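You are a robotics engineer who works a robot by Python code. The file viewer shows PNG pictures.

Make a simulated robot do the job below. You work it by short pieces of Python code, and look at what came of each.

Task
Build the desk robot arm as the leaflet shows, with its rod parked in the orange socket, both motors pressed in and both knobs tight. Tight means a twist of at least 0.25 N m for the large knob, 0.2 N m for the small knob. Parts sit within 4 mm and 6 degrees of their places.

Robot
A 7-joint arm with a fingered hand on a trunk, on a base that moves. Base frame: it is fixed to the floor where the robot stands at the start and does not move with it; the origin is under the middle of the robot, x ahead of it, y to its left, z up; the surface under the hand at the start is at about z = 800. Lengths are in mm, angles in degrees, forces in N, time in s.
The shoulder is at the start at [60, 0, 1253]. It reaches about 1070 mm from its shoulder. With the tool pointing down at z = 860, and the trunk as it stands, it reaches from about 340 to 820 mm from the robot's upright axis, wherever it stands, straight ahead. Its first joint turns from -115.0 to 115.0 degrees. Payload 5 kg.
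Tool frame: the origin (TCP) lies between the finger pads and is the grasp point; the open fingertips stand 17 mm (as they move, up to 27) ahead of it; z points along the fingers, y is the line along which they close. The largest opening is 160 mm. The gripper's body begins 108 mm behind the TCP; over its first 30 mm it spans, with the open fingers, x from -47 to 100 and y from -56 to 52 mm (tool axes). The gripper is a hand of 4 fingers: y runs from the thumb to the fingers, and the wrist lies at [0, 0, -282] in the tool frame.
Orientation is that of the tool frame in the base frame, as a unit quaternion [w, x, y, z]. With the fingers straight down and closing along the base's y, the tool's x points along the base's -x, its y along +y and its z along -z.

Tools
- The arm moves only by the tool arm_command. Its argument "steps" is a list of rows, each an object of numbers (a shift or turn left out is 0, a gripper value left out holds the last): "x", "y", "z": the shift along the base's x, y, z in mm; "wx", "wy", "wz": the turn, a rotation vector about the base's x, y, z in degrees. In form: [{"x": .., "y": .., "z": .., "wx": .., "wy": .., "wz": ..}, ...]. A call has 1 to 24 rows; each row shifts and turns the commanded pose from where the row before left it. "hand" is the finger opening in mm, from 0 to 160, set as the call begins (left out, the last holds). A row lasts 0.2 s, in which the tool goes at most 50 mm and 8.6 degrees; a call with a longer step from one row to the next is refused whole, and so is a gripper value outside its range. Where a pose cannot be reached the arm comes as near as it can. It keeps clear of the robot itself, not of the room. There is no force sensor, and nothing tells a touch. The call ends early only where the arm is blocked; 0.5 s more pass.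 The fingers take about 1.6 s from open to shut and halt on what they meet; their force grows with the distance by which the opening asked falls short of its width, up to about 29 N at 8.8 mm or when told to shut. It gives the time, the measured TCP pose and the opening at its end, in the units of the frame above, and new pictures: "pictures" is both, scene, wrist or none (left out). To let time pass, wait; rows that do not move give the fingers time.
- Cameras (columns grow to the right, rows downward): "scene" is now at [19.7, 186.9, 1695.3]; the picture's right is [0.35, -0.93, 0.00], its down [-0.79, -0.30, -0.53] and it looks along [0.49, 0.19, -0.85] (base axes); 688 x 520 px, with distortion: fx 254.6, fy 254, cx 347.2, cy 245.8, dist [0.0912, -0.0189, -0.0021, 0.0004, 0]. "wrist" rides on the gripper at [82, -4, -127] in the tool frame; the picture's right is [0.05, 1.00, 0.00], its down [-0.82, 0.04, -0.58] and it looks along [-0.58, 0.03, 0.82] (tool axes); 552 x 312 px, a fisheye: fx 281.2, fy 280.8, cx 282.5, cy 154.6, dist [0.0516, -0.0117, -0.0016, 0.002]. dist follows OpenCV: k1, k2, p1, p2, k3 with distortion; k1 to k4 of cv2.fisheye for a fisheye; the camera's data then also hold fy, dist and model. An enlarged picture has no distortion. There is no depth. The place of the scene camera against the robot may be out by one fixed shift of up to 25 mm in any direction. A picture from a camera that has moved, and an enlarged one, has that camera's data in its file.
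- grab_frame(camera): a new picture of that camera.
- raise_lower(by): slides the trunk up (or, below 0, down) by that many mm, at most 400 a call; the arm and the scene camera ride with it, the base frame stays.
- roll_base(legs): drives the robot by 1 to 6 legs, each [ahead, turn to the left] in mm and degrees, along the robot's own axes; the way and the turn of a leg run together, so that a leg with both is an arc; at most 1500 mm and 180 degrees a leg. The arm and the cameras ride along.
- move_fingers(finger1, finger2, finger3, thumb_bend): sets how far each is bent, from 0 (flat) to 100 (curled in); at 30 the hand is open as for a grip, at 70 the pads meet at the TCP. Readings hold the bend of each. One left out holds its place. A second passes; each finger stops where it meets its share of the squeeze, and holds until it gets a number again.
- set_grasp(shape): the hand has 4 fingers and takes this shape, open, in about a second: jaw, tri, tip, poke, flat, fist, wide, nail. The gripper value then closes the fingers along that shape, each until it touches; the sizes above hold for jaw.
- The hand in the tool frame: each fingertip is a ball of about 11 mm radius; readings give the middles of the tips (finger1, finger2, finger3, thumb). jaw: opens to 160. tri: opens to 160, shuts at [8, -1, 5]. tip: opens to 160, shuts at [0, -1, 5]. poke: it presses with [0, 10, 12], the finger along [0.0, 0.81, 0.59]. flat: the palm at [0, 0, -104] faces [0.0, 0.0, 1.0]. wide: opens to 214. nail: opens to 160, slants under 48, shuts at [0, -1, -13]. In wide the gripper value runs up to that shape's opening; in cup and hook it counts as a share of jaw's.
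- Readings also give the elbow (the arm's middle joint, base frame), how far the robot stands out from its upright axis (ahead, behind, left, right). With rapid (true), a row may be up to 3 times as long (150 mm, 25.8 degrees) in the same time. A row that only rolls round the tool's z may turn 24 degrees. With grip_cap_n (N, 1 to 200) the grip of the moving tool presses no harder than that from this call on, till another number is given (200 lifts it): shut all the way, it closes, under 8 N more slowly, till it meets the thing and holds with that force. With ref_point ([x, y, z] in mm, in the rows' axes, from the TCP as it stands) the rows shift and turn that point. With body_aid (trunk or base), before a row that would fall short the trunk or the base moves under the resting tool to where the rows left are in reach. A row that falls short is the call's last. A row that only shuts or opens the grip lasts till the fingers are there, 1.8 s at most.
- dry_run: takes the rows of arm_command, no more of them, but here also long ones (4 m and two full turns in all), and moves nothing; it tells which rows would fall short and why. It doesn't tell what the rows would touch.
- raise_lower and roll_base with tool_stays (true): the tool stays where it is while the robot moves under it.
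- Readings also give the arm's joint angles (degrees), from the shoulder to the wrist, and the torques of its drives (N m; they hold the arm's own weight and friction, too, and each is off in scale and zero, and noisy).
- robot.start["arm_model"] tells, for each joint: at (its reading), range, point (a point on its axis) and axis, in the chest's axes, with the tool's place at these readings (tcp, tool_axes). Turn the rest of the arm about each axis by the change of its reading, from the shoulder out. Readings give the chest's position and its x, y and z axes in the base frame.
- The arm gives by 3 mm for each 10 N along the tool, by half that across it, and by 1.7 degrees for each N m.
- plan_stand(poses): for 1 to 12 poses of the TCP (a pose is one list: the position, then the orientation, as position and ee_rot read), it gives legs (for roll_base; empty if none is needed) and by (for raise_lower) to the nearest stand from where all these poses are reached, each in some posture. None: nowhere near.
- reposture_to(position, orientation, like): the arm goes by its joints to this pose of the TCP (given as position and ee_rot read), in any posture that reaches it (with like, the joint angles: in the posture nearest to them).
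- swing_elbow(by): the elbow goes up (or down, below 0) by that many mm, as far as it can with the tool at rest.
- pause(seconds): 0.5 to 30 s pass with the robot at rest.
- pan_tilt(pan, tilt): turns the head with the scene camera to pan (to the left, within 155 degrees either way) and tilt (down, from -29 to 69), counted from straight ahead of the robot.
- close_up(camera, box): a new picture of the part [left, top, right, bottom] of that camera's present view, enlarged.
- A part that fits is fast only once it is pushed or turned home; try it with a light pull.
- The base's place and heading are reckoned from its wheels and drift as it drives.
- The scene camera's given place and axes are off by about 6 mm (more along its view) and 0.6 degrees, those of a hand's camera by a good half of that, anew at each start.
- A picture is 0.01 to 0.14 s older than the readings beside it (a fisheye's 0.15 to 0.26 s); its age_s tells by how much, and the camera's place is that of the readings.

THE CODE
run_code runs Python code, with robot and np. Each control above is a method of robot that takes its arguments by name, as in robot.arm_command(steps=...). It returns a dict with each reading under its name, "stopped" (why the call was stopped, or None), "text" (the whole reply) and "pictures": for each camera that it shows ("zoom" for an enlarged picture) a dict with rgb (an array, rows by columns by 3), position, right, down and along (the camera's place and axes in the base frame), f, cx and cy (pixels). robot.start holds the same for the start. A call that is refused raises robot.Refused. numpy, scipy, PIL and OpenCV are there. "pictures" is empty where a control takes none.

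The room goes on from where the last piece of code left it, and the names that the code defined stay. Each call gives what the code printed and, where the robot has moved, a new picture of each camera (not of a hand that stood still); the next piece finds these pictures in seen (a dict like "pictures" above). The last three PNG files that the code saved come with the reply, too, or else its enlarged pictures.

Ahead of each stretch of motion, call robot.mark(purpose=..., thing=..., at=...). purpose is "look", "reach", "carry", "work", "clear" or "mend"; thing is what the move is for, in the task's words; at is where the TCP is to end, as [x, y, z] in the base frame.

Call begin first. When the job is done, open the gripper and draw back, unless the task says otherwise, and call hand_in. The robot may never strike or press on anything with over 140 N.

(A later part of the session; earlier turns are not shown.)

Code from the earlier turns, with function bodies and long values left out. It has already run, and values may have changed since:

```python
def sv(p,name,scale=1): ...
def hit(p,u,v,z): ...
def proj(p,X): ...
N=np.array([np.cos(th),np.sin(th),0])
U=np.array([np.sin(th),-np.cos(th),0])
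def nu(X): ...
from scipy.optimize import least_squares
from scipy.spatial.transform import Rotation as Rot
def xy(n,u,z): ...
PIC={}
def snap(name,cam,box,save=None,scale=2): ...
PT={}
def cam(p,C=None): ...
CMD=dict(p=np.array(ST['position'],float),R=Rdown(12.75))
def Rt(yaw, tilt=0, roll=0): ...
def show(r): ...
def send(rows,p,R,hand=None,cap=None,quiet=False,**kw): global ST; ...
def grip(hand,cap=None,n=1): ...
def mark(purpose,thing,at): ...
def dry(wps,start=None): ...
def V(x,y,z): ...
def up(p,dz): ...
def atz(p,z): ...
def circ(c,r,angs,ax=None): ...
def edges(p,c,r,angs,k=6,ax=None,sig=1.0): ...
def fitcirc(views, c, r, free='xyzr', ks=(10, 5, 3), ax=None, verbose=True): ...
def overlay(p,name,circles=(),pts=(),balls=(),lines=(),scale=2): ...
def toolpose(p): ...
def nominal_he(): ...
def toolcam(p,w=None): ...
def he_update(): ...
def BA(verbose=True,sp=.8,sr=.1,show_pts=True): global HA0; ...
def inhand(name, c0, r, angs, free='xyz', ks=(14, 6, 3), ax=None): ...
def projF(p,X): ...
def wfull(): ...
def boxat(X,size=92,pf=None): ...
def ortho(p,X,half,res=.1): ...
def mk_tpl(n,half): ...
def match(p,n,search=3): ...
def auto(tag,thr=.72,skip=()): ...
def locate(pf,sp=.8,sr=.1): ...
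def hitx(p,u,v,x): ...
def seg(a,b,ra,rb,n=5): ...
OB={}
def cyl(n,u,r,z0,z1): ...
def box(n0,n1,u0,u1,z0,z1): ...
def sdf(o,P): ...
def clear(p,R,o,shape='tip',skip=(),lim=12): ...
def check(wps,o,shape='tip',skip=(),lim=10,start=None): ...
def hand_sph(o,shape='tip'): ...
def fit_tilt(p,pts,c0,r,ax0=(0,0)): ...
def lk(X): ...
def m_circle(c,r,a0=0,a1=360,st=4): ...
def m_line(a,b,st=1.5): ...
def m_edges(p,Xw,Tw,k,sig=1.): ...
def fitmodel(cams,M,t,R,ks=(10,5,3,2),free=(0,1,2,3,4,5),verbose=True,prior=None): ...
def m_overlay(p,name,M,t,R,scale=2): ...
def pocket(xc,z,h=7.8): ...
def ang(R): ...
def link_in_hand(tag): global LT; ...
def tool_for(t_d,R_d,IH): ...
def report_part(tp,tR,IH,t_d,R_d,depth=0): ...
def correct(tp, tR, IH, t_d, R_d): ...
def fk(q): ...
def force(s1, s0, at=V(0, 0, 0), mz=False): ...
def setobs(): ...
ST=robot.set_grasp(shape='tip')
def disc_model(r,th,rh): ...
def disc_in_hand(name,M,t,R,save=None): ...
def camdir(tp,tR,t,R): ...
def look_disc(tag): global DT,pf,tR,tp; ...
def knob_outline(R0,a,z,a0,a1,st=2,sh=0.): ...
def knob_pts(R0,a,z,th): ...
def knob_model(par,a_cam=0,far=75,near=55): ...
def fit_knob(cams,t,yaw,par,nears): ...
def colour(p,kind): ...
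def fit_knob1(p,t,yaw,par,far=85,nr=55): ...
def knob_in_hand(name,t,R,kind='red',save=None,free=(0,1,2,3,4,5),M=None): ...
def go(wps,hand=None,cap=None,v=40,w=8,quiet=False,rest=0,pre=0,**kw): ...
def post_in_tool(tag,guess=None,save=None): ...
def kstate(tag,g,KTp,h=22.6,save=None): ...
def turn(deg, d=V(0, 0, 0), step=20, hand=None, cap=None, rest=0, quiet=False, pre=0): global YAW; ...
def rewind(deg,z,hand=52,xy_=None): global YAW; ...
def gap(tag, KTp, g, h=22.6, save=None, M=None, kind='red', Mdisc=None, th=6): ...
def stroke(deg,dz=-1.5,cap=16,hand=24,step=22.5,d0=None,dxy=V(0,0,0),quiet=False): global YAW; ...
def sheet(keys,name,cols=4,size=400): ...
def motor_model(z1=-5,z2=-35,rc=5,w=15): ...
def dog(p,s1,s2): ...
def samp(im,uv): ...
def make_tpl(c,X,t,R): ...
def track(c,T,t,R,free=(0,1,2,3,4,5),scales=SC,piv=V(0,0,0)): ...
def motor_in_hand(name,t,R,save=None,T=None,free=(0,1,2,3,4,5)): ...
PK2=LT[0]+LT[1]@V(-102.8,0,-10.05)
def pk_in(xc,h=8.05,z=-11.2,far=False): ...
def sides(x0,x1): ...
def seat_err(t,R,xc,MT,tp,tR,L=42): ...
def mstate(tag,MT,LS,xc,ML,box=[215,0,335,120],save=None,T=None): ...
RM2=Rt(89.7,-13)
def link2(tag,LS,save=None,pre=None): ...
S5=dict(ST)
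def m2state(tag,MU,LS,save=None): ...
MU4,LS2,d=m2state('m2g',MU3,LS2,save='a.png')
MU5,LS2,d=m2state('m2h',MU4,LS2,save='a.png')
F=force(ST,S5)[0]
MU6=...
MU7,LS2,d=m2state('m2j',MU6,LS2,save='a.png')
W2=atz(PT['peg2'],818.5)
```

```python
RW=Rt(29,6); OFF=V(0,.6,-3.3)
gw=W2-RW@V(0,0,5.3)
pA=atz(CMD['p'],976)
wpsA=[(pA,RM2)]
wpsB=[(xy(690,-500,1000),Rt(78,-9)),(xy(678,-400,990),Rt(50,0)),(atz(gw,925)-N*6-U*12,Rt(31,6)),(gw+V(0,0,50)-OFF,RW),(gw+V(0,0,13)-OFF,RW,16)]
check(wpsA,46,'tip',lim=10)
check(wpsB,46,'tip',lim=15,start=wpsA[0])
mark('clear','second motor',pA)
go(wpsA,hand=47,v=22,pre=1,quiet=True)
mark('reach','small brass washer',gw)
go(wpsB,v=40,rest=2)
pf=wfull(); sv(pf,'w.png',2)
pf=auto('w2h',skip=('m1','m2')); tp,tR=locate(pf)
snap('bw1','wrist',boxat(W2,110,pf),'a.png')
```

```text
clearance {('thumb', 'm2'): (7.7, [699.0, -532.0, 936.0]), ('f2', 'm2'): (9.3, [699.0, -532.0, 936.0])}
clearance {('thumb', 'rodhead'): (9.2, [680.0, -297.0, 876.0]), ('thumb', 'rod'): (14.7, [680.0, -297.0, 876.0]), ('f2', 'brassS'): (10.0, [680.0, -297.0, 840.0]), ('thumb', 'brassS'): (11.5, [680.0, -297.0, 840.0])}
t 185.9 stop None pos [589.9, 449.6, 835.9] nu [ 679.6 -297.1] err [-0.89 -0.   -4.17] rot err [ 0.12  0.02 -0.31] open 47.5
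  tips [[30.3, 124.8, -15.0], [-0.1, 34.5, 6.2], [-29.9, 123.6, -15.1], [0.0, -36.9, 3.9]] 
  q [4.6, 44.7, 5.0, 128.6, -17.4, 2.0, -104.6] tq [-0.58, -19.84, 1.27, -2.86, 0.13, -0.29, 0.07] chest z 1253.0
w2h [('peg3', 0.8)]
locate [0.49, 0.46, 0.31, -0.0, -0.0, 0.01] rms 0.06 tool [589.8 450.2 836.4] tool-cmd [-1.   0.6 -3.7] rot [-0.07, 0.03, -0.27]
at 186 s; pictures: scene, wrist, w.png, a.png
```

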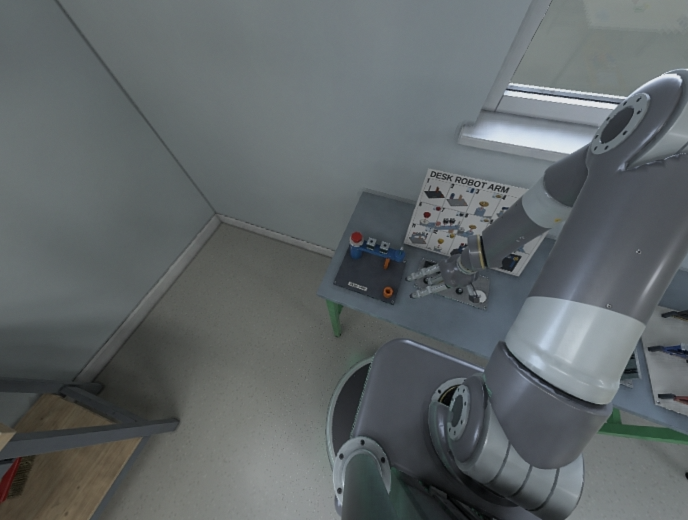

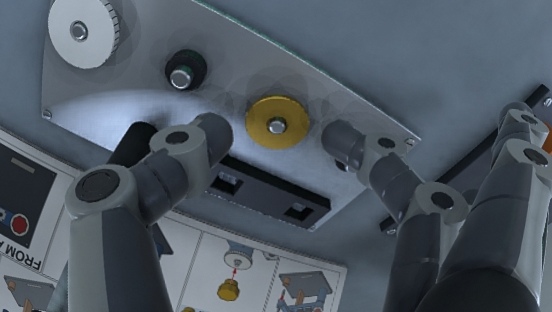

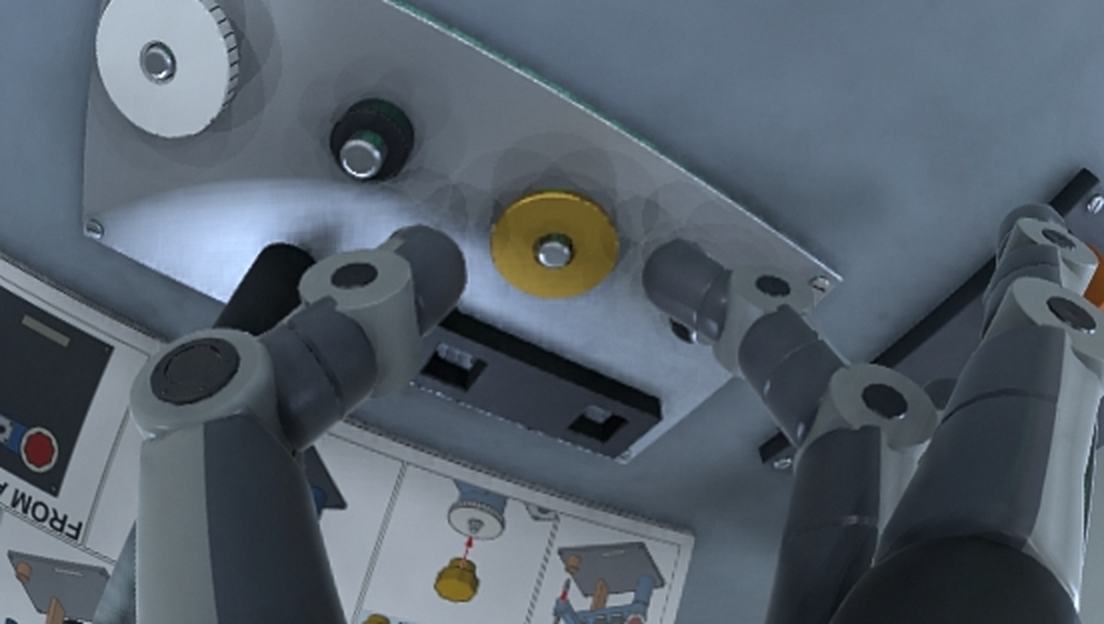

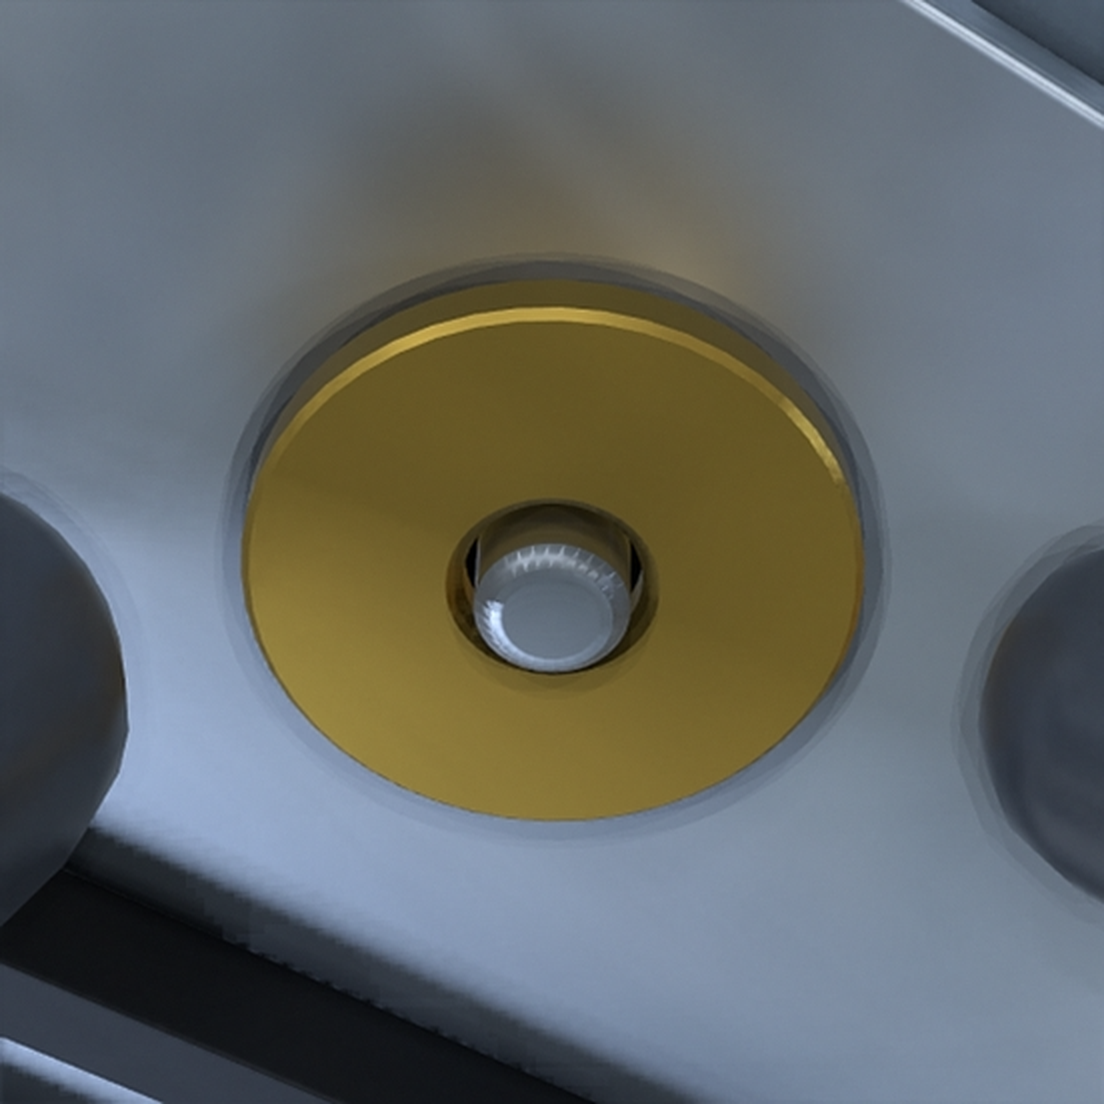

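```python
def wmodel(r,th,side=True):
    L=[m_circle((0,0,-.3),r-.3,125,236,3),m_circle((0,0,-th+.4),r-.1,-55,56,3)]
    if side: L+=[m_circle((0,0,-.6),r,95,124,2),m_circle((0,0,-.6),r,237,266,2)]
    return np.vstack(L)
def Rcam(tR): return Rot.from_euler('z',np.arctan2(tR[1,0],tR[0,0])).as_matrix()
c=colour(cam(PIC['bw1']),'yellow'); MW=wmodel(18,3)
t,R=fitmodel([c],MW,atz(W2,820),Rcam(tR),ks=(20,10,5,3),free=(0,1,2))
print(nu(t),'in tool',tR.T@(t-tp)); m_overlay(c,'a.png',MW,t,R)
t2,_=fitmodel([c],MW,atz(t,820),Rcam(tR),ks=(10,5,3),free=(0,1)); print(nu(t2),tR.T@(t2-tp))
for k in ('w7a','w8a','w11a','w12a','w13a'):
    print(k,PIC[k]['st']['position'],PIC[k]['st']['opening'],PIC[k]['st']['fingertips'])
for n_ in ('BW','WH','IHW','DH','DT'):
    if n_ in globals(): print(n_,globals()[n_])
```

```text
fit med 0.37 n 102 t [590.2, 449.41, 822.54] rot [-0.0, -0.0, -137.57]
[ 679.8 -296.8  822.5] in tool [ 1.7 -0.9 13.7]
fit med 0.22 n 55 t [591.19, 450.33, 820.0] rot [-0.0, -0.0, -137.57]
[ 681.  -297.5  820. ] [ 0.6 -0.8 16.4]
w7a [527.5, 782.6, 877.0] 38.6 [[29.7, 106.0, -0.3], [-0.3, 28.8, 6.0], [-29.8, 106.0, -0.2], [0.1, -30.8, 4.4]]
w8a [576.6, 506.2, 850.9] 52.8 [[29.6, 125.4, -15.2], [-0.1, 36.6, 5.6], [-30.6, 125.4, -15.0], [-0.3, -38.6, 4.4]]
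w11a [577.6, 509.1, 858.5] 52.4 [[29.9, 125.1, -14.5], [-0.3, 36.2, 6.3], [-30.8, 124.8, -14.7], [0.1, -38.8, 4.1]]
w12a [575.0, 507.5, 823.7] 52.4 [[29.9, 125.1, -14.5], [-0.3, 36.2, 6.3], [-30.8, 124.8, -14.7], [0.1, -38.8, 4.1]]
w13a [575.2, 507.2, 823.5] 53.1 [[29.9, 125.1, -14.5], [-0.3, 36.2, 6.3], [-30.8, 124.8, -14.7], [0.1, -38.8, 4.1]]
DT (array([ 0.2, -0.2,  1.6]), array([[ 1. , -0. , -0.2],
       [ 0. , -1. ,  0. ],
       [-0.2, -0. , -1. ]]))
at 186 s; pictures: a.png
```

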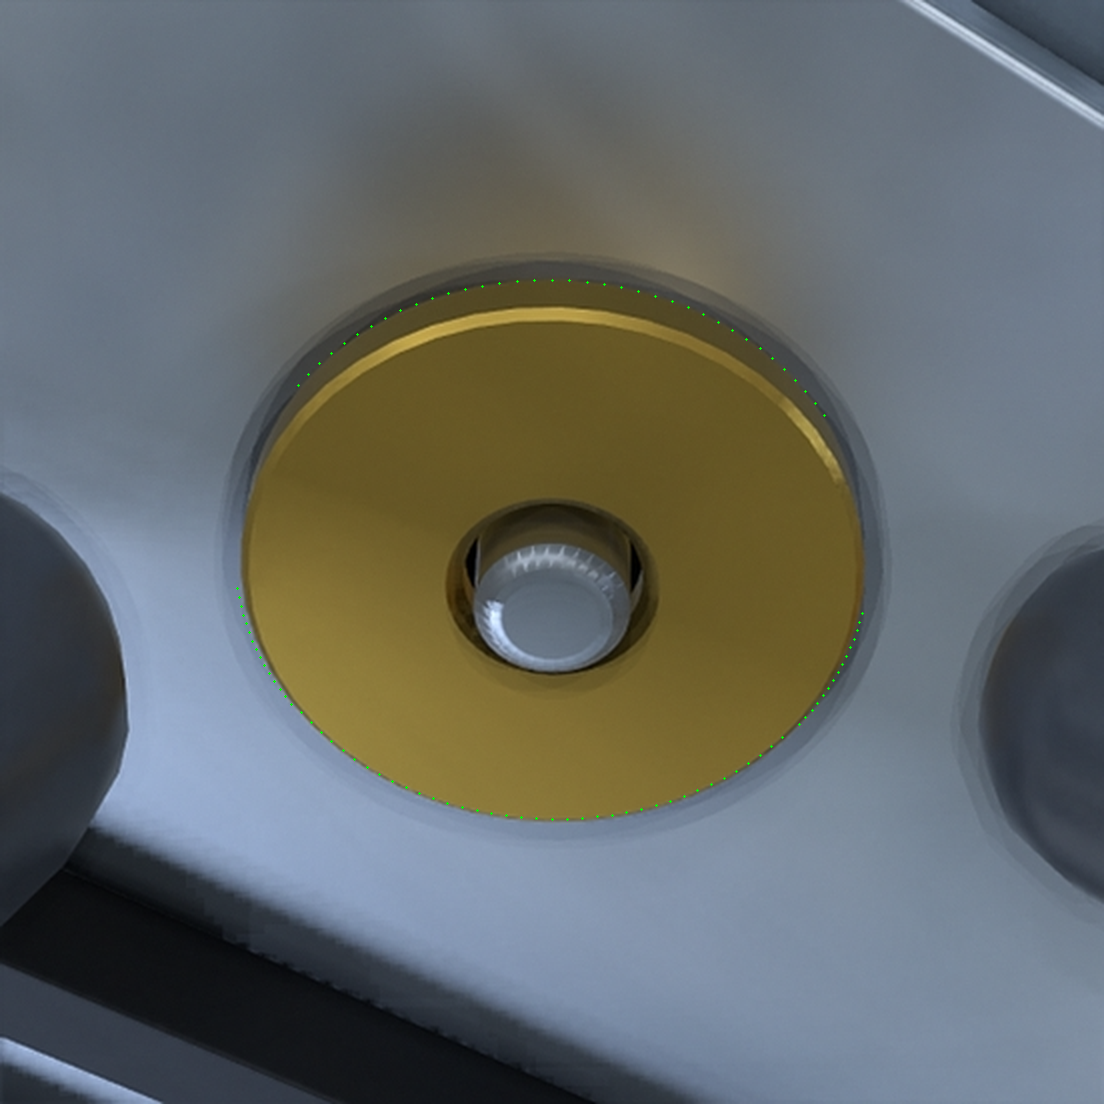

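```python
MW2=np.vstack([m_circle((0,0,-.45),17.95,92,269,2)])
t3,_=fitmodel([c],MW2,t2,Rcam(tR),ks=(8,4,3),free=(0,1,2)); print(nu(t3),tR.T@(t3-tp))
tb,_=fitmodel([c],m_circle((0,0,0),17.95,-55,56,3),t3-V(0,0,2.4),Rcam(tR),ks=(6,3),free=(2,)); print('near bottom edge',tb[2]-t3[2])
S6=dict(ST)
want=atz(t2,818.5)-RW@V(0,0,5.3)+RW[:,1]*0.4
dlt=want-tp; print(dlt)
go([(CMD['p']+dlt,RW)],v=4.5,rest=2)
print(force(ST,S6)[0].round(1))
pf=wfull(); tp,tR=toolpose(pf); snap('bw2','wrist',[215,75,340,200]); c=colour(cam(PIC['bw2']),'yellow')
t4,R4=fitmodel([c],MW2,tp+tR@V(0,0,3.8),Rcam(tR),ks=(20,10,5,3),free=(0,1,2)); print(nu(t4),tR.T@(t4-tp)); m_overlay(c,'a.png',MW2,t4,R4)
```

```text
fit med 0.05 n 89 t [591.33, 450.53, 820.58] rot [-0.0, -0.0, -137.57]
[ 681.2 -297.7  820.6] [ 0.3 -0.8 15.8]
fit med 0.15 n 37 t [591.33, 450.53, 817.05] rot [-0.0, -0.0, -137.57]
near bottom edge -3.5270969037280793
[  0.7  -0.  -12.6]
t 187.0 stop None pos [591.3, 450.1, 823.5] nu [ 681.08 -297.25] err [-0.17  0.5  -3.97] rot err [-0.02  0.09 -0.31] open 47.6
  tips [[30.3, 124.8, -15.0], [-0.1, 34.5, 6.2], [-29.9, 123.6, -15.1], [0.0, -36.9, 3.9]] 
  q [4.4, 46.5, 4.6, 127.7, -17.3, 1.0, -104.2] tq [0.63, -20.14, 1.51, -2.84, -0.03, -0.19, -0.05] chest z 1253.0
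[ 0.3  0.3 -1.3]
fit med 0.06 n 89 t [591.98, 449.66, 819.55] rot [-0.0, -0.0, -137.6]
[ 681.6 -296.7  819.6] [0.1 0.4 5. ]
at 187 s; pictures: scene, wrist, a.png
```

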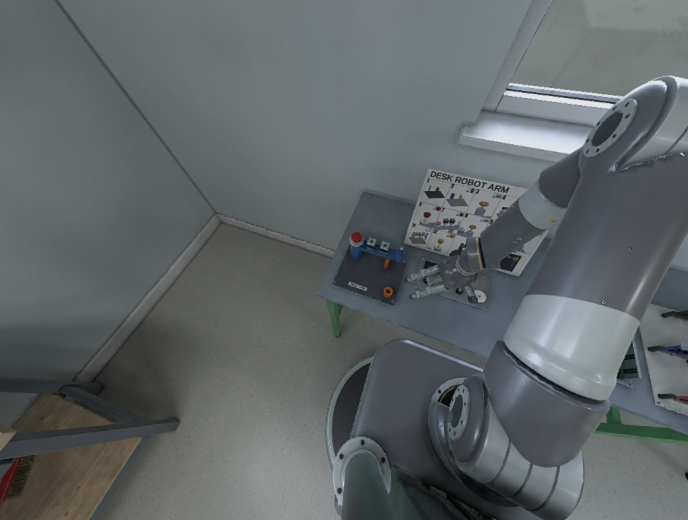

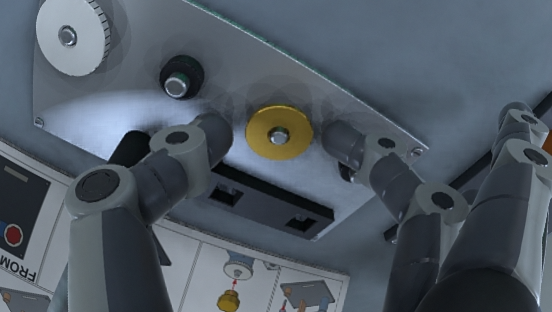

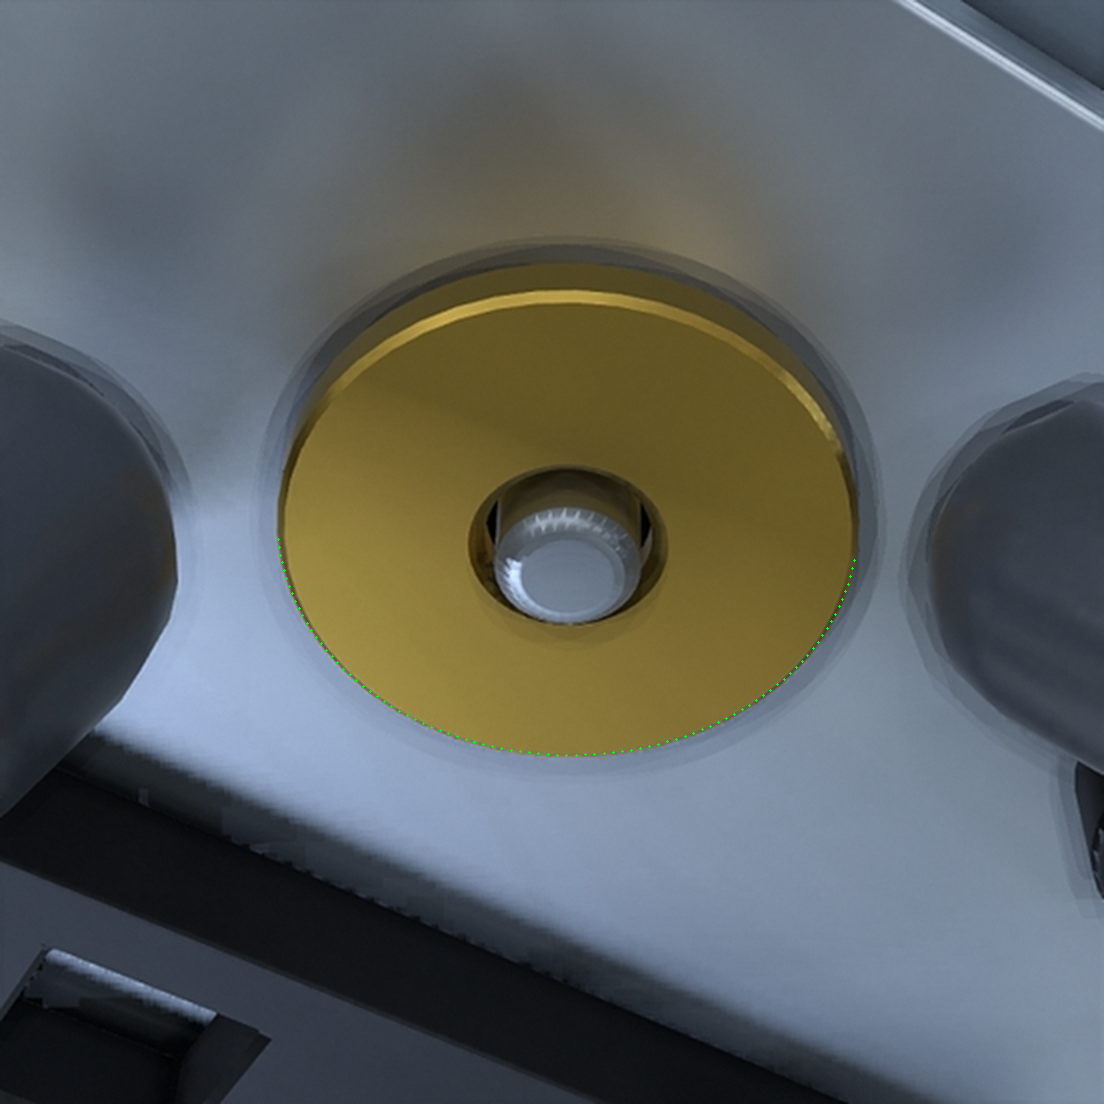

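```python
go([(CMD['p']+V(0,0,-2.2),RW)],v=2.2,rest=2)
print(force(ST,S6)[0].round(1))
MW=np.vstack([MW2,m_circle((0,0,-3.55),17.95,-55,56,3)])
def w_in_hand(name,t,R,M,kind='yellow',free=(0,1,2,3,4),save=None,ks=(16,8,4,2)):
    c=toolcam(PIC[name]); c=colour(c,kind) if kind else c
    t,R=fitmodel([c],M,t,R,ks=ks,free=free,verbose=False)
    tp,tR=toolpose(PIC[name]); ax=tR@R[:,2]; print('disc in tool',t.round(2).tolist(),'axis leans (tool x,y dirs)',np.degrees([ax@atz(tR[:,0],0),ax@atz(tR[:,1],0)]).round(2).tolist(),'top',nu(tp+tR@t).round(2).tolist())
    if save: m_overlay(c,save,M,t,R)
    return t,R
snap('bw3','wrist',[215,75,340,200]); WT=w_in_hand('bw3',V(0,0,3),tR.T@R4,MW,free=(0,1,2))
if 1.8<WT[0][2]<3.8 and abs(WT[0][0]-.2)<1.2:
    grip(0,10,n=3)
    mark('carry','small brass washer',xy(698.5,-474,925))
    go([(CMD['p']+V(0,0,9),RW,3),(CMD['p']+V(0,0,20),RW,6)],rest=2)
    MWh=np.vstack([m_circle((0,0,-.45),17.95,125,236,2),m_circle((0,0,-3.55),17.95,-55,56,2)])
    snap('bw4','wrist',[215,75,340,200]); WT2=w_in_hand('bw4',*WT,MWh,save='a.png')
```

```text
t 187.8 stop None pos [591.2, 450.1, 823.7] nu [ 680.98 -297.28] err [-0.27  0.5  -1.57] rot err [ 0.12  0.02 -0.31] open 46.2
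  tips [[30.3, 124.8, -15.0], [-0.1, 34.5, 6.2], [-29.9, 123.6, -15.1], [0.0, -36.9, 3.9]] 
  q [4.4, 46.5, 4.6, 127.7, -17.4, 1.0, -104.2] tq [-0.47, -18.34, 0.92, -2.34, 0.13, -0.27, 0.05] chest z 1253.0
[-0.2  0.2  4. ]
disc in tool [0.26, 0.23, 4.77] axis leans (tool x,y dirs) [0.03, 0.0] top [681.49, -296.57, 819.96]
at 188 s; pictures: scene, wrist, 703_zoom.png
```

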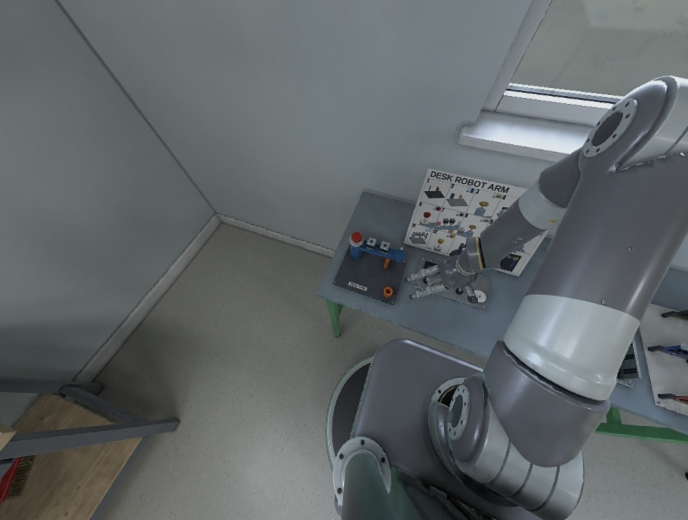

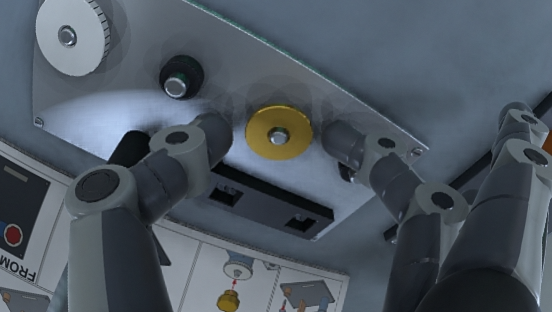

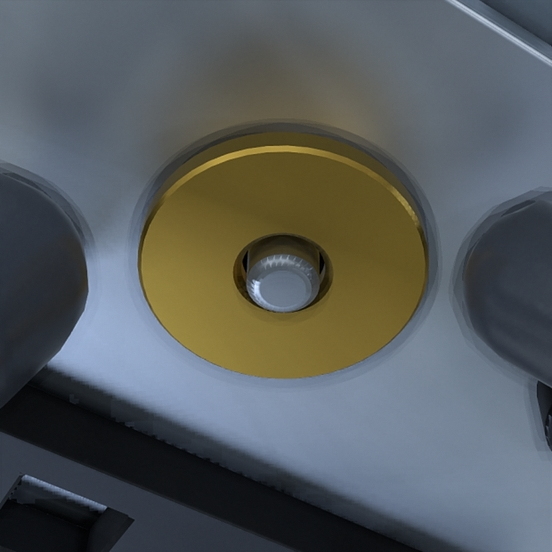

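```python
go([(CMD['p']+V(0,0,1.2),RW)],hand=0,cap=10,rest=4)
snap('bw3b','wrist',[215,75,340,200])
MWh=np.vstack([m_circle((0,0,-.45),17.95,125,236,2),m_circle((0,0,-3.55),17.95,-55,56,2)])
WT1=w_in_hand('bw3b',*WT,MWh,save='b.png')
mark('carry','small brass washer',xy(698.5,-474,925))
go([(CMD['p']+V(0,0,9),RW,3),(CMD['p']+V(0,0,20),RW,6)],rest=2)
snap('bw4','wrist',[215,75,340,200]); WT2=w_in_hand('bw4',*WT1,MWh,save='a.png')
```

```text
t 189.2 stop None pos [591.4, 450.1, 823.6] nu [ 681.17 -297.23] err [-0.07  0.5  -2.87] rot err [-0.2  -0.1  -0.32] open 31.2
  tips [[30.4, 115.9, -8.0], [0.2, 25.2, 6.2], [-29.9, 115.7, -7.3], [-0.3, -27.5, 4.1]] 
  q [3.9, 46.4, 4.2, 127.8, -17.2, 0.8, -104.0] tq [0.81, -18.97, 1.06, -2.65, 0.03, -0.13, 0.0] chest z 1252.9
disc in tool [0.46, -0.25, 4.93] axis leans (tool x,y dirs) [0.08, -0.69] top [681.66, -297.87, 819.96]
t 191.1 stop None pos [592.6, 450.4, 842.7] nu [ 682.41 -297.24] err [ 1.13  0.8  -3.77] rot err [-0.09 -0.06 -0.32] open 0.0
  tips [[29.2, 124.0, -14.0], [0.2, 7.7, 6.5], [-29.2, 124.6, -14.0], [0.5, -13.2, 3.8]] 
  q [5.2, 43.6, 5.6, 128.6, -18.2, 3.3, -104.6] tq [-0.53, -19.8, 1.25, -3.09, 0.09, -0.25, 0.04] chest z 1252.9
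disc in tool [6.4, 1.47, -9.45] axis leans (tool x,y dirs) [-2.75, -9.57] top [674.53, -295.07, 851.95]
at 191 s; pictures: scene, wrist, b.png, a.png
```

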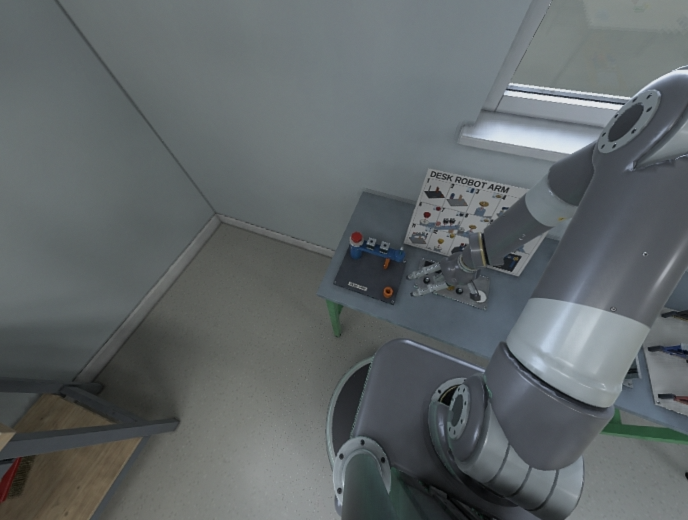

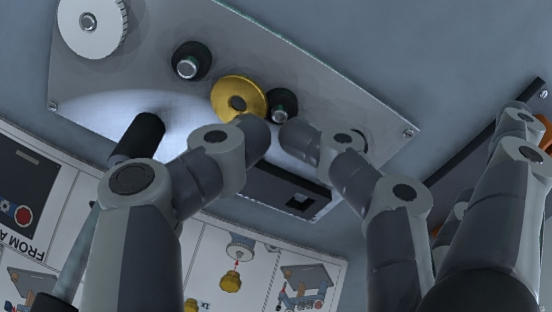

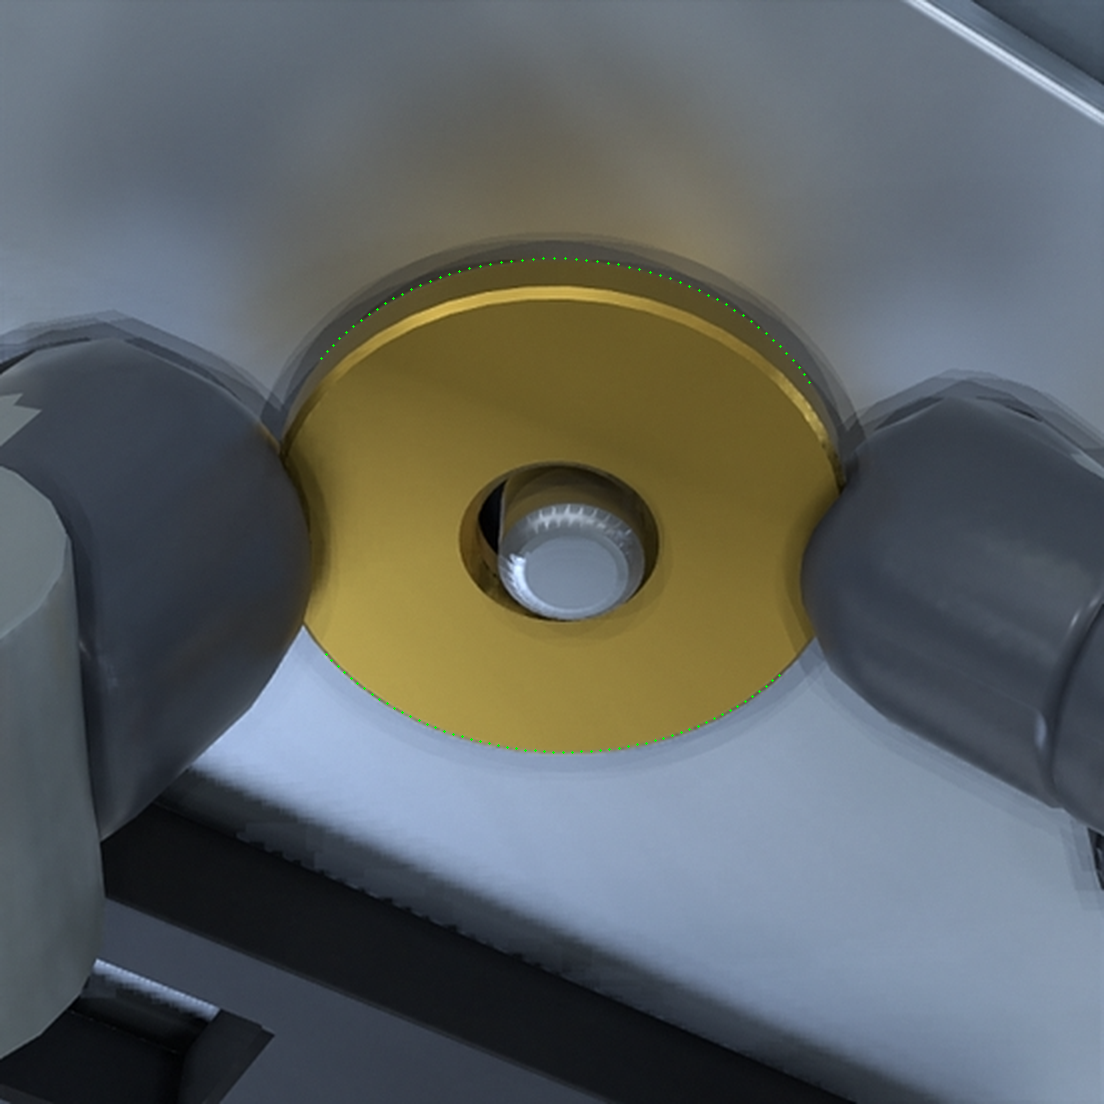

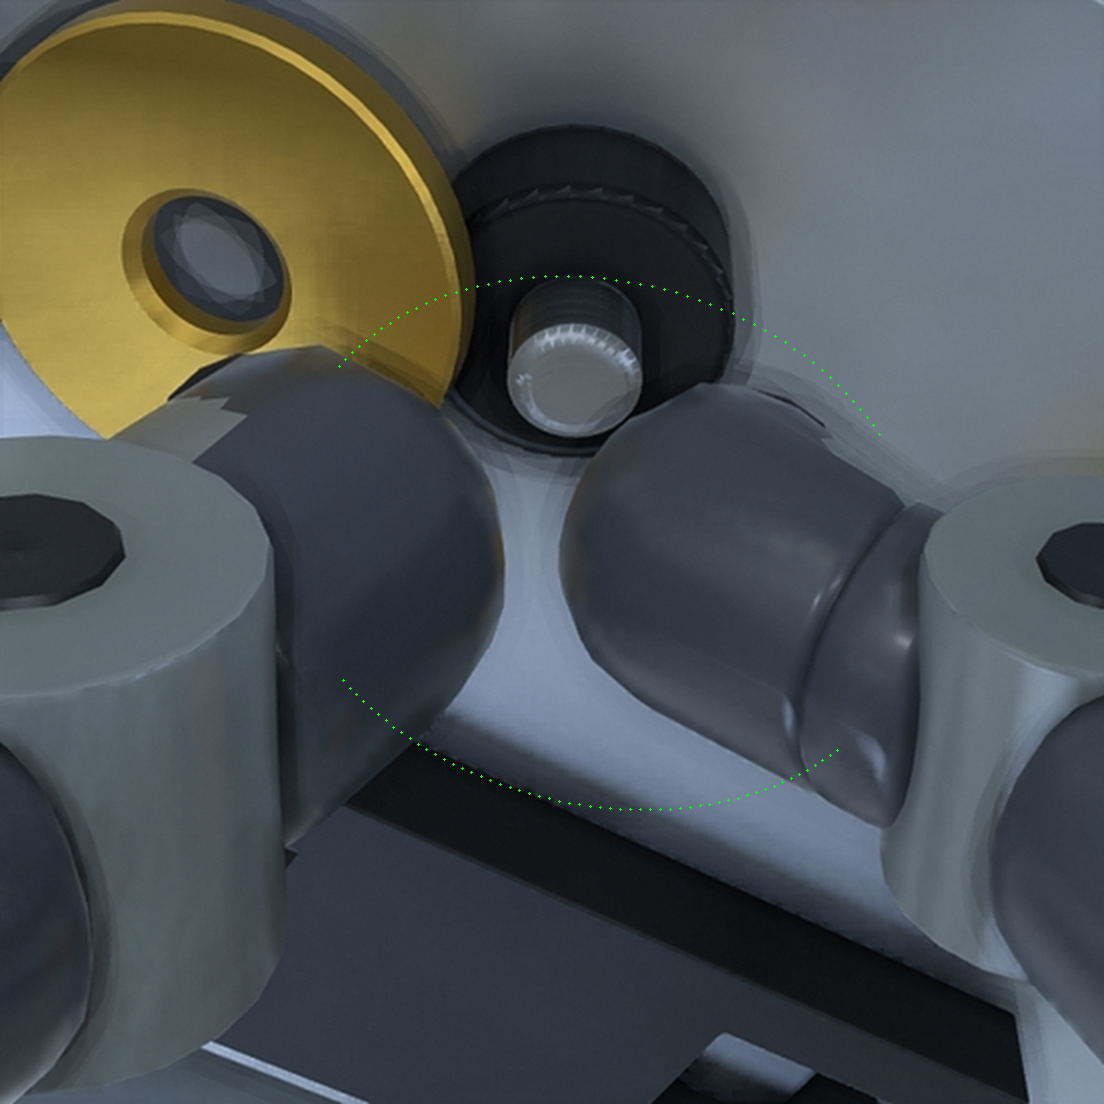

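```python
pf=auto('bw5',skip=('m1','m2','peg1')); tp,tR=locate(pf)
snap('bw5','wrist',[185,50,305,170],'a.png')
c=colour(cam(PIC['bw5']),'yellow')
print(nu(hit(cam(PIC['bw5']),(0,0),814)) if False else '')
snap('sbw5','scene',[410,255,490,315],'b.png')
```

```text
bw5 [('peg2', 0.87), ('peg3', 0.81), ('peg4', 0.72)]
locate [0.29, 0.4, 0.54, -0.07, -0.01, 0.07] rms 1.47 tool [592.2 450.7 843.8] tool-cmd [ 0.7  1.1 -2.7] rot [-0.22, -0.04, -0.23]

at 191 s; pictures: a.png, b.png
```

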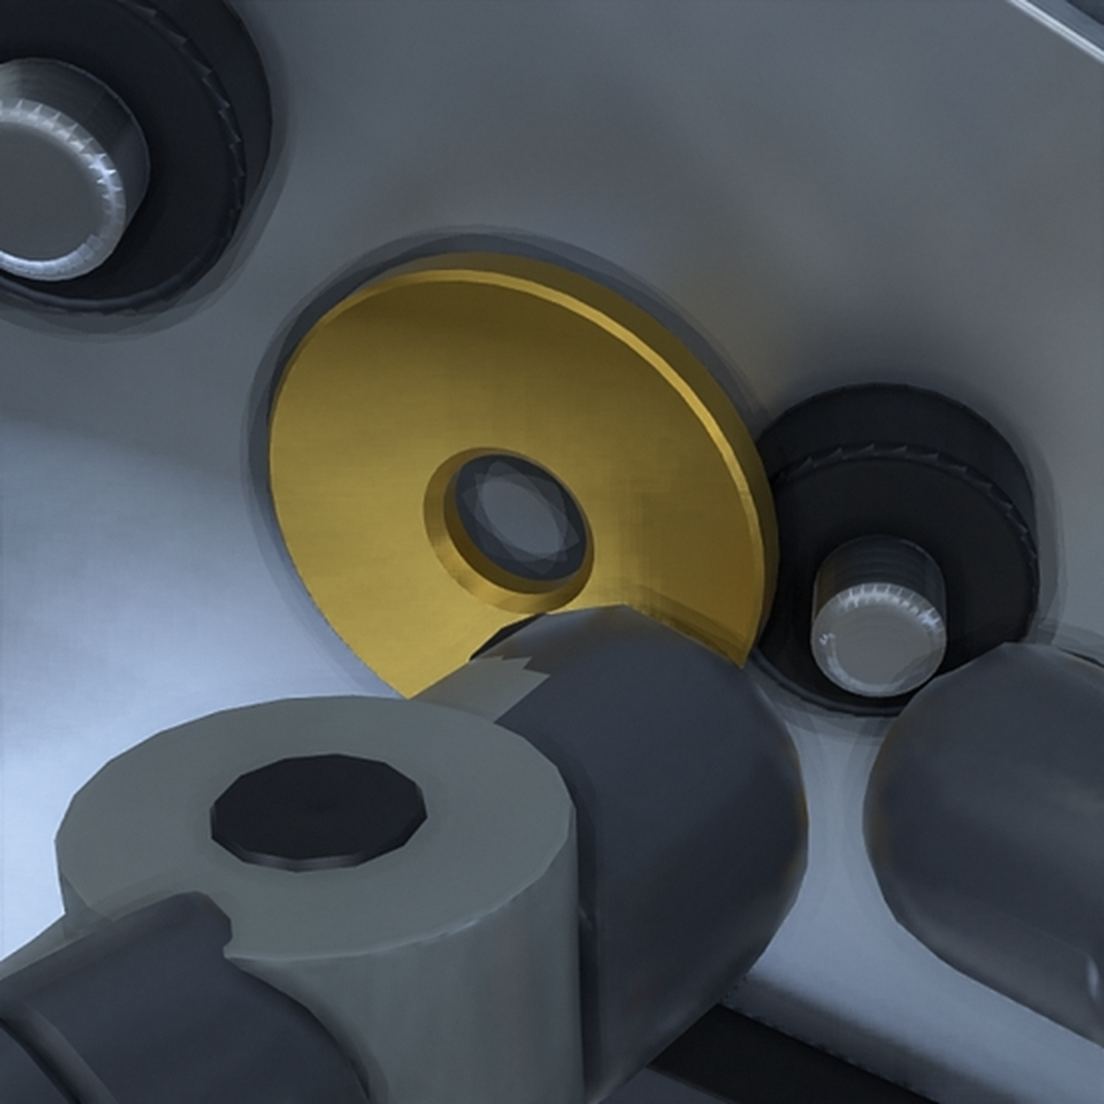

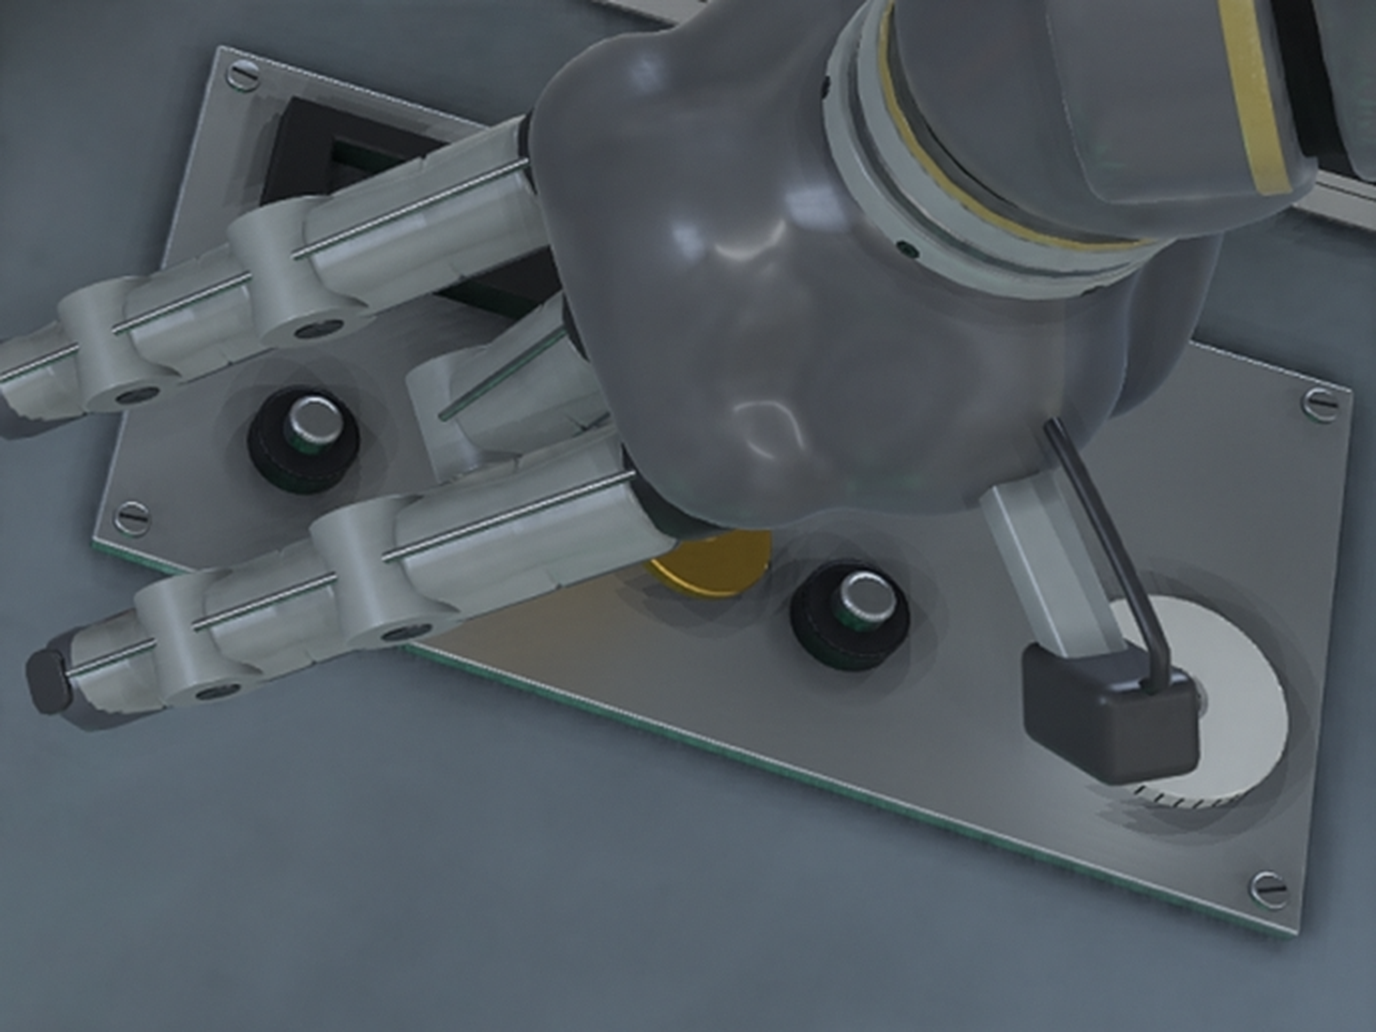

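```python
c=cam(PIC['bw5'])
sil=np.array([(270,450),(283,540),(320,610),(370,665),(285,365)]); inn=np.array([(400,283),(470,280),(560,306),(650,375),(712,460),(745,560)]); hol=np.array([(424,510),(440,466),(490,447),(550,470),(590,530),(583,585),(535,612),(470,590)])
bot=np.array([(490,253),(580,283),(680,365),(745,450),(778,550)])
def circ3(t,R,r,z): a=np.radians(np.arange(0,360,.5)); return t+(np.stack([r*np.cos(a),r*np.sin(a),0*a+z],1))@R.T
def unp(x): return x[:3],Rot.from_rotvec(np.radians([x[3],x[4],0])).as_matrix()
def f(x):
    t,R=unp(x); out=[]
    for P,r,z in((sil,17.9,-.4),(inn,17.4,0),(hol,x[5],0),(bot,17.95,-3.55)):
        Q=proj(c,circ3(t,R,r,z))*2+.5
        out+=list(np.min(np.linalg.norm(P[:,None]-Q[None],axis=2),1))
    return np.array(out)
t0=hit(c,255,265,815); ax=np.cross(V(0,0,1),U)
s=least_squares(f,np.r_[t0,ax[:2]*17,6.2],loss='soft_l1'); tW,RWs=unp(s.x); print(s.fun.round(1),s.x[5])
MWf=np.vstack([m_circle((0,0,0),17.4),m_circle((0,0,0),s.x[5],st=10),m_circle((0,0,-3.55),17.95)])
m_overlay(c,'a.png',MWf,tW,RWs)
nrm=RWs[:,2]; print('top centre',nu(tW),'tilt',np.degrees(np.arccos(nrm[2])),'downhill (n,u)',nrm@N,nrm@U)
B=circ3(tW,RWs,17.6,-4); print('lowest',nu(B[B[:,2].argmin()]),'highest',nu(B[B[:,2].argmax()]))
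for nm in('peg2','peg3'):
    cc,rr=fitcirc([(c,np.arange(130,260,5.))],atz(PT[nm],816.5),10,'xyz' if nm=='peg2' else 'z',ks=(6,3))
```

```text
[ 1.3  3.5  2.8  0.1  1.9  2.6  2.2  2.2  2.2  2.9  0.4  1.5  2.2  0.3
  3.5  4.3  2.3  0.5  1.9  0.6  5.4 12.   4.5  4.8] 6.124185759995734
top centre [ 690.4 -273.8  815.9] tilt 18.330458716512453 downhill (n,u) 0.11759170198635076 0.2916858531132664
lowest [ 696.2 -259.4  806.5] highest [ 683.8 -290.5  817.6]
circle [587.85, 447.25, 823.61] nu [677.05, -295.3] r 10.00 med res 0.25 n 20
circle [603.92, 393.92, 815.21] nu [680.03, -239.68] r 10.00 med res 0.86 n 8
at 191 s; pictures: a.png
```

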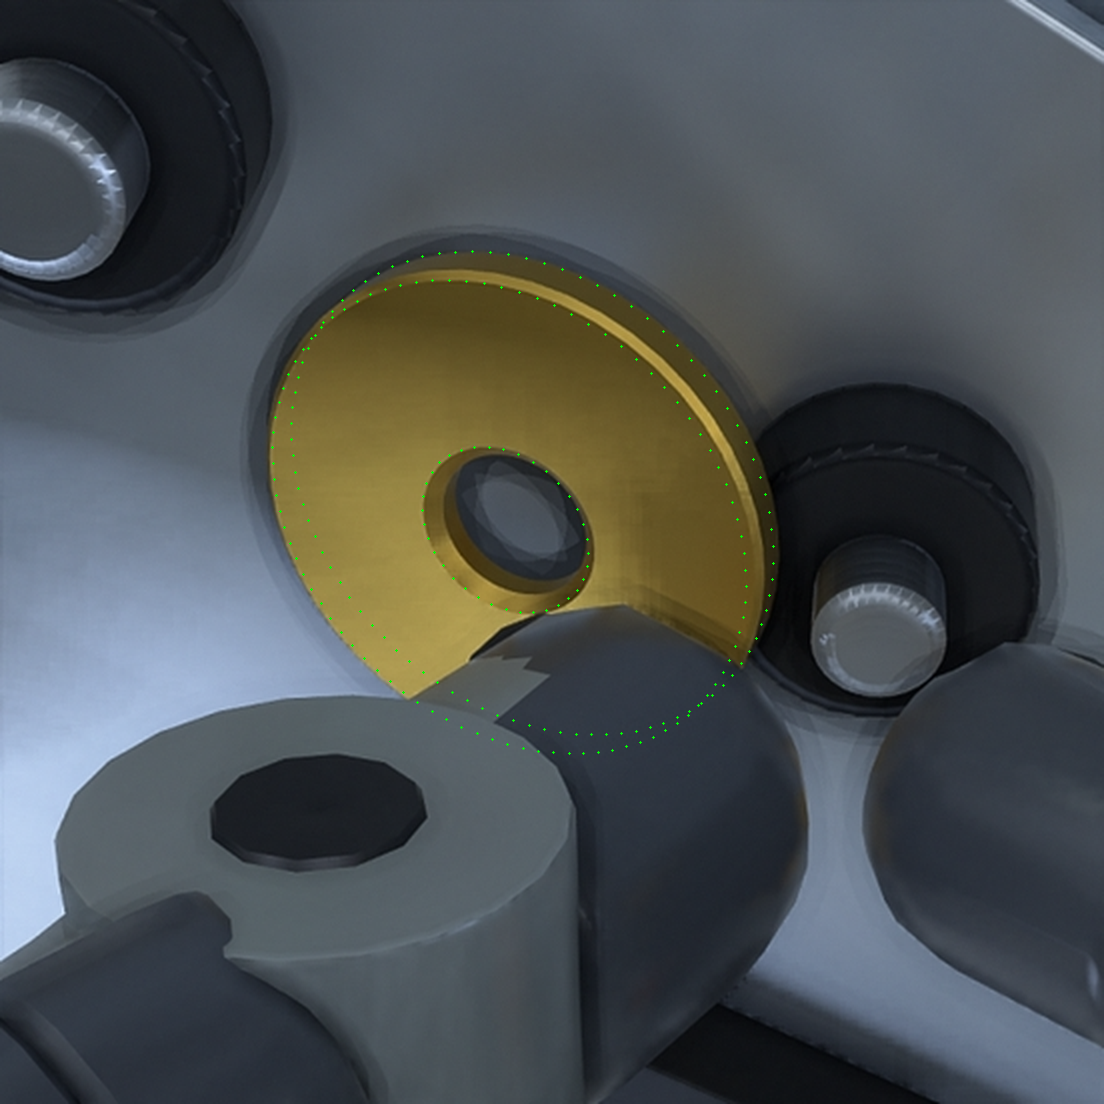

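```python
OB['brassS']=('c',690.4,-273.8,18,807,821)
RN=Rt(90); OFF=V(0,.6,-3.0)
pN=xy(690.4-38,-273.8,872)
wps=[(CMD['p']+V(0,0,14)-N*4,Rt(36,5)),(pN,RN)]
check(wps,0,'tip',lim=20); print(clear(pN,RN,160,'tip',(),25)); dry(wps)
mark('mend','small brass washer',xy(690.4-38,-273.8,833))
go(wps,v=14,w=8.4)
ST=robot.set_grasp(shape='nail'); print(ST['fingertips'],ST['opening'])
go([(atz(pN,850),RN)],hand=50,v=4.4,rest=3)
pf=wfull(); sv(pf,'w.png',2)
snap('bw6','wrist',boxat(tW,110,pf),'a.png')
```

```text
clearance {('thumb', 'brassS'): (12.4, [680.0, -297.0, 850.0]), ('thumb', 'peg2'): (12.8, [680.0, -297.0, 850.0]), ('thumb', 'peg2s'): (16.6, [680.0, -297.0, 850.0]), ('f2', 'brassS'): (18.6, [680.0, -297.0, 850.0]), ('f2', 'peg2'): (12.1, [680.0, -297.0, 850.0]), ('f2', 'peg2s'): (16.4, [680.0, -297.0, 850.0]), ('thumb', 'rodhead'): (17.0, [670.0, -291.0, 864.0])}
{('thumb', 'rodhead'): 21.9}
every row is in reach
fingertips at the last pose, as now bent (base frame): [[455.0, 363.0, 882.0], [561.0, 419.0, 861.0], [441.0, 422.0, 882.0], [581.0, 424.0, 864.0]]
t 193.2 stop None pos [568.4, 420.8, 868.4] nu [ 651.89 -274.21] err [-0.59  0.28 -3.6 ] rot err [ 0.    0.   -0.21] open 0.0
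  tips [[29.7, 95.6, 4.5], [0.0, 7.7, 6.1], [-30.1, 96.3, 3.9], [-0.2, -11.2, 3.6]] 
  q [15.3, 40.0, 14.8, 130.6, -46.7, 16.1, -146.9] tq [-0.39, -18.52, 1.89, -3.59, 0.12, 0.09, 0.03] chest z 1253.0
[[30.1, 124.3, -14.1], [-0.3, 86.6, 8.0], [-30.4, 124.0, -14.2], [0.1, -85.9, 7.6]] 159.8
t 196.2 stop None pos [570.1, 421.6, 846.6] nu [ 653.73 -274.58] err [ 1.11  1.08 -3.4 ] rot err [ 0.    0.   -0.46] open 55.1
  tips [[30.1, 124.3, -14.1], [0.0, 34.6, -9.7], [-30.1, 124.0, -15.2], [-0.5, -37.9, -7.4]] 
  q [12.2, 43.1, 11.5, 129.4, -47.5, 12.9, -143.8] tq [-0.26, -19.88, 1.92, -2.84, 0.02, -0.03, 0.05] chest z 1253.0
at 196 s; pictures: scene, wrist, w.png, a.png
```

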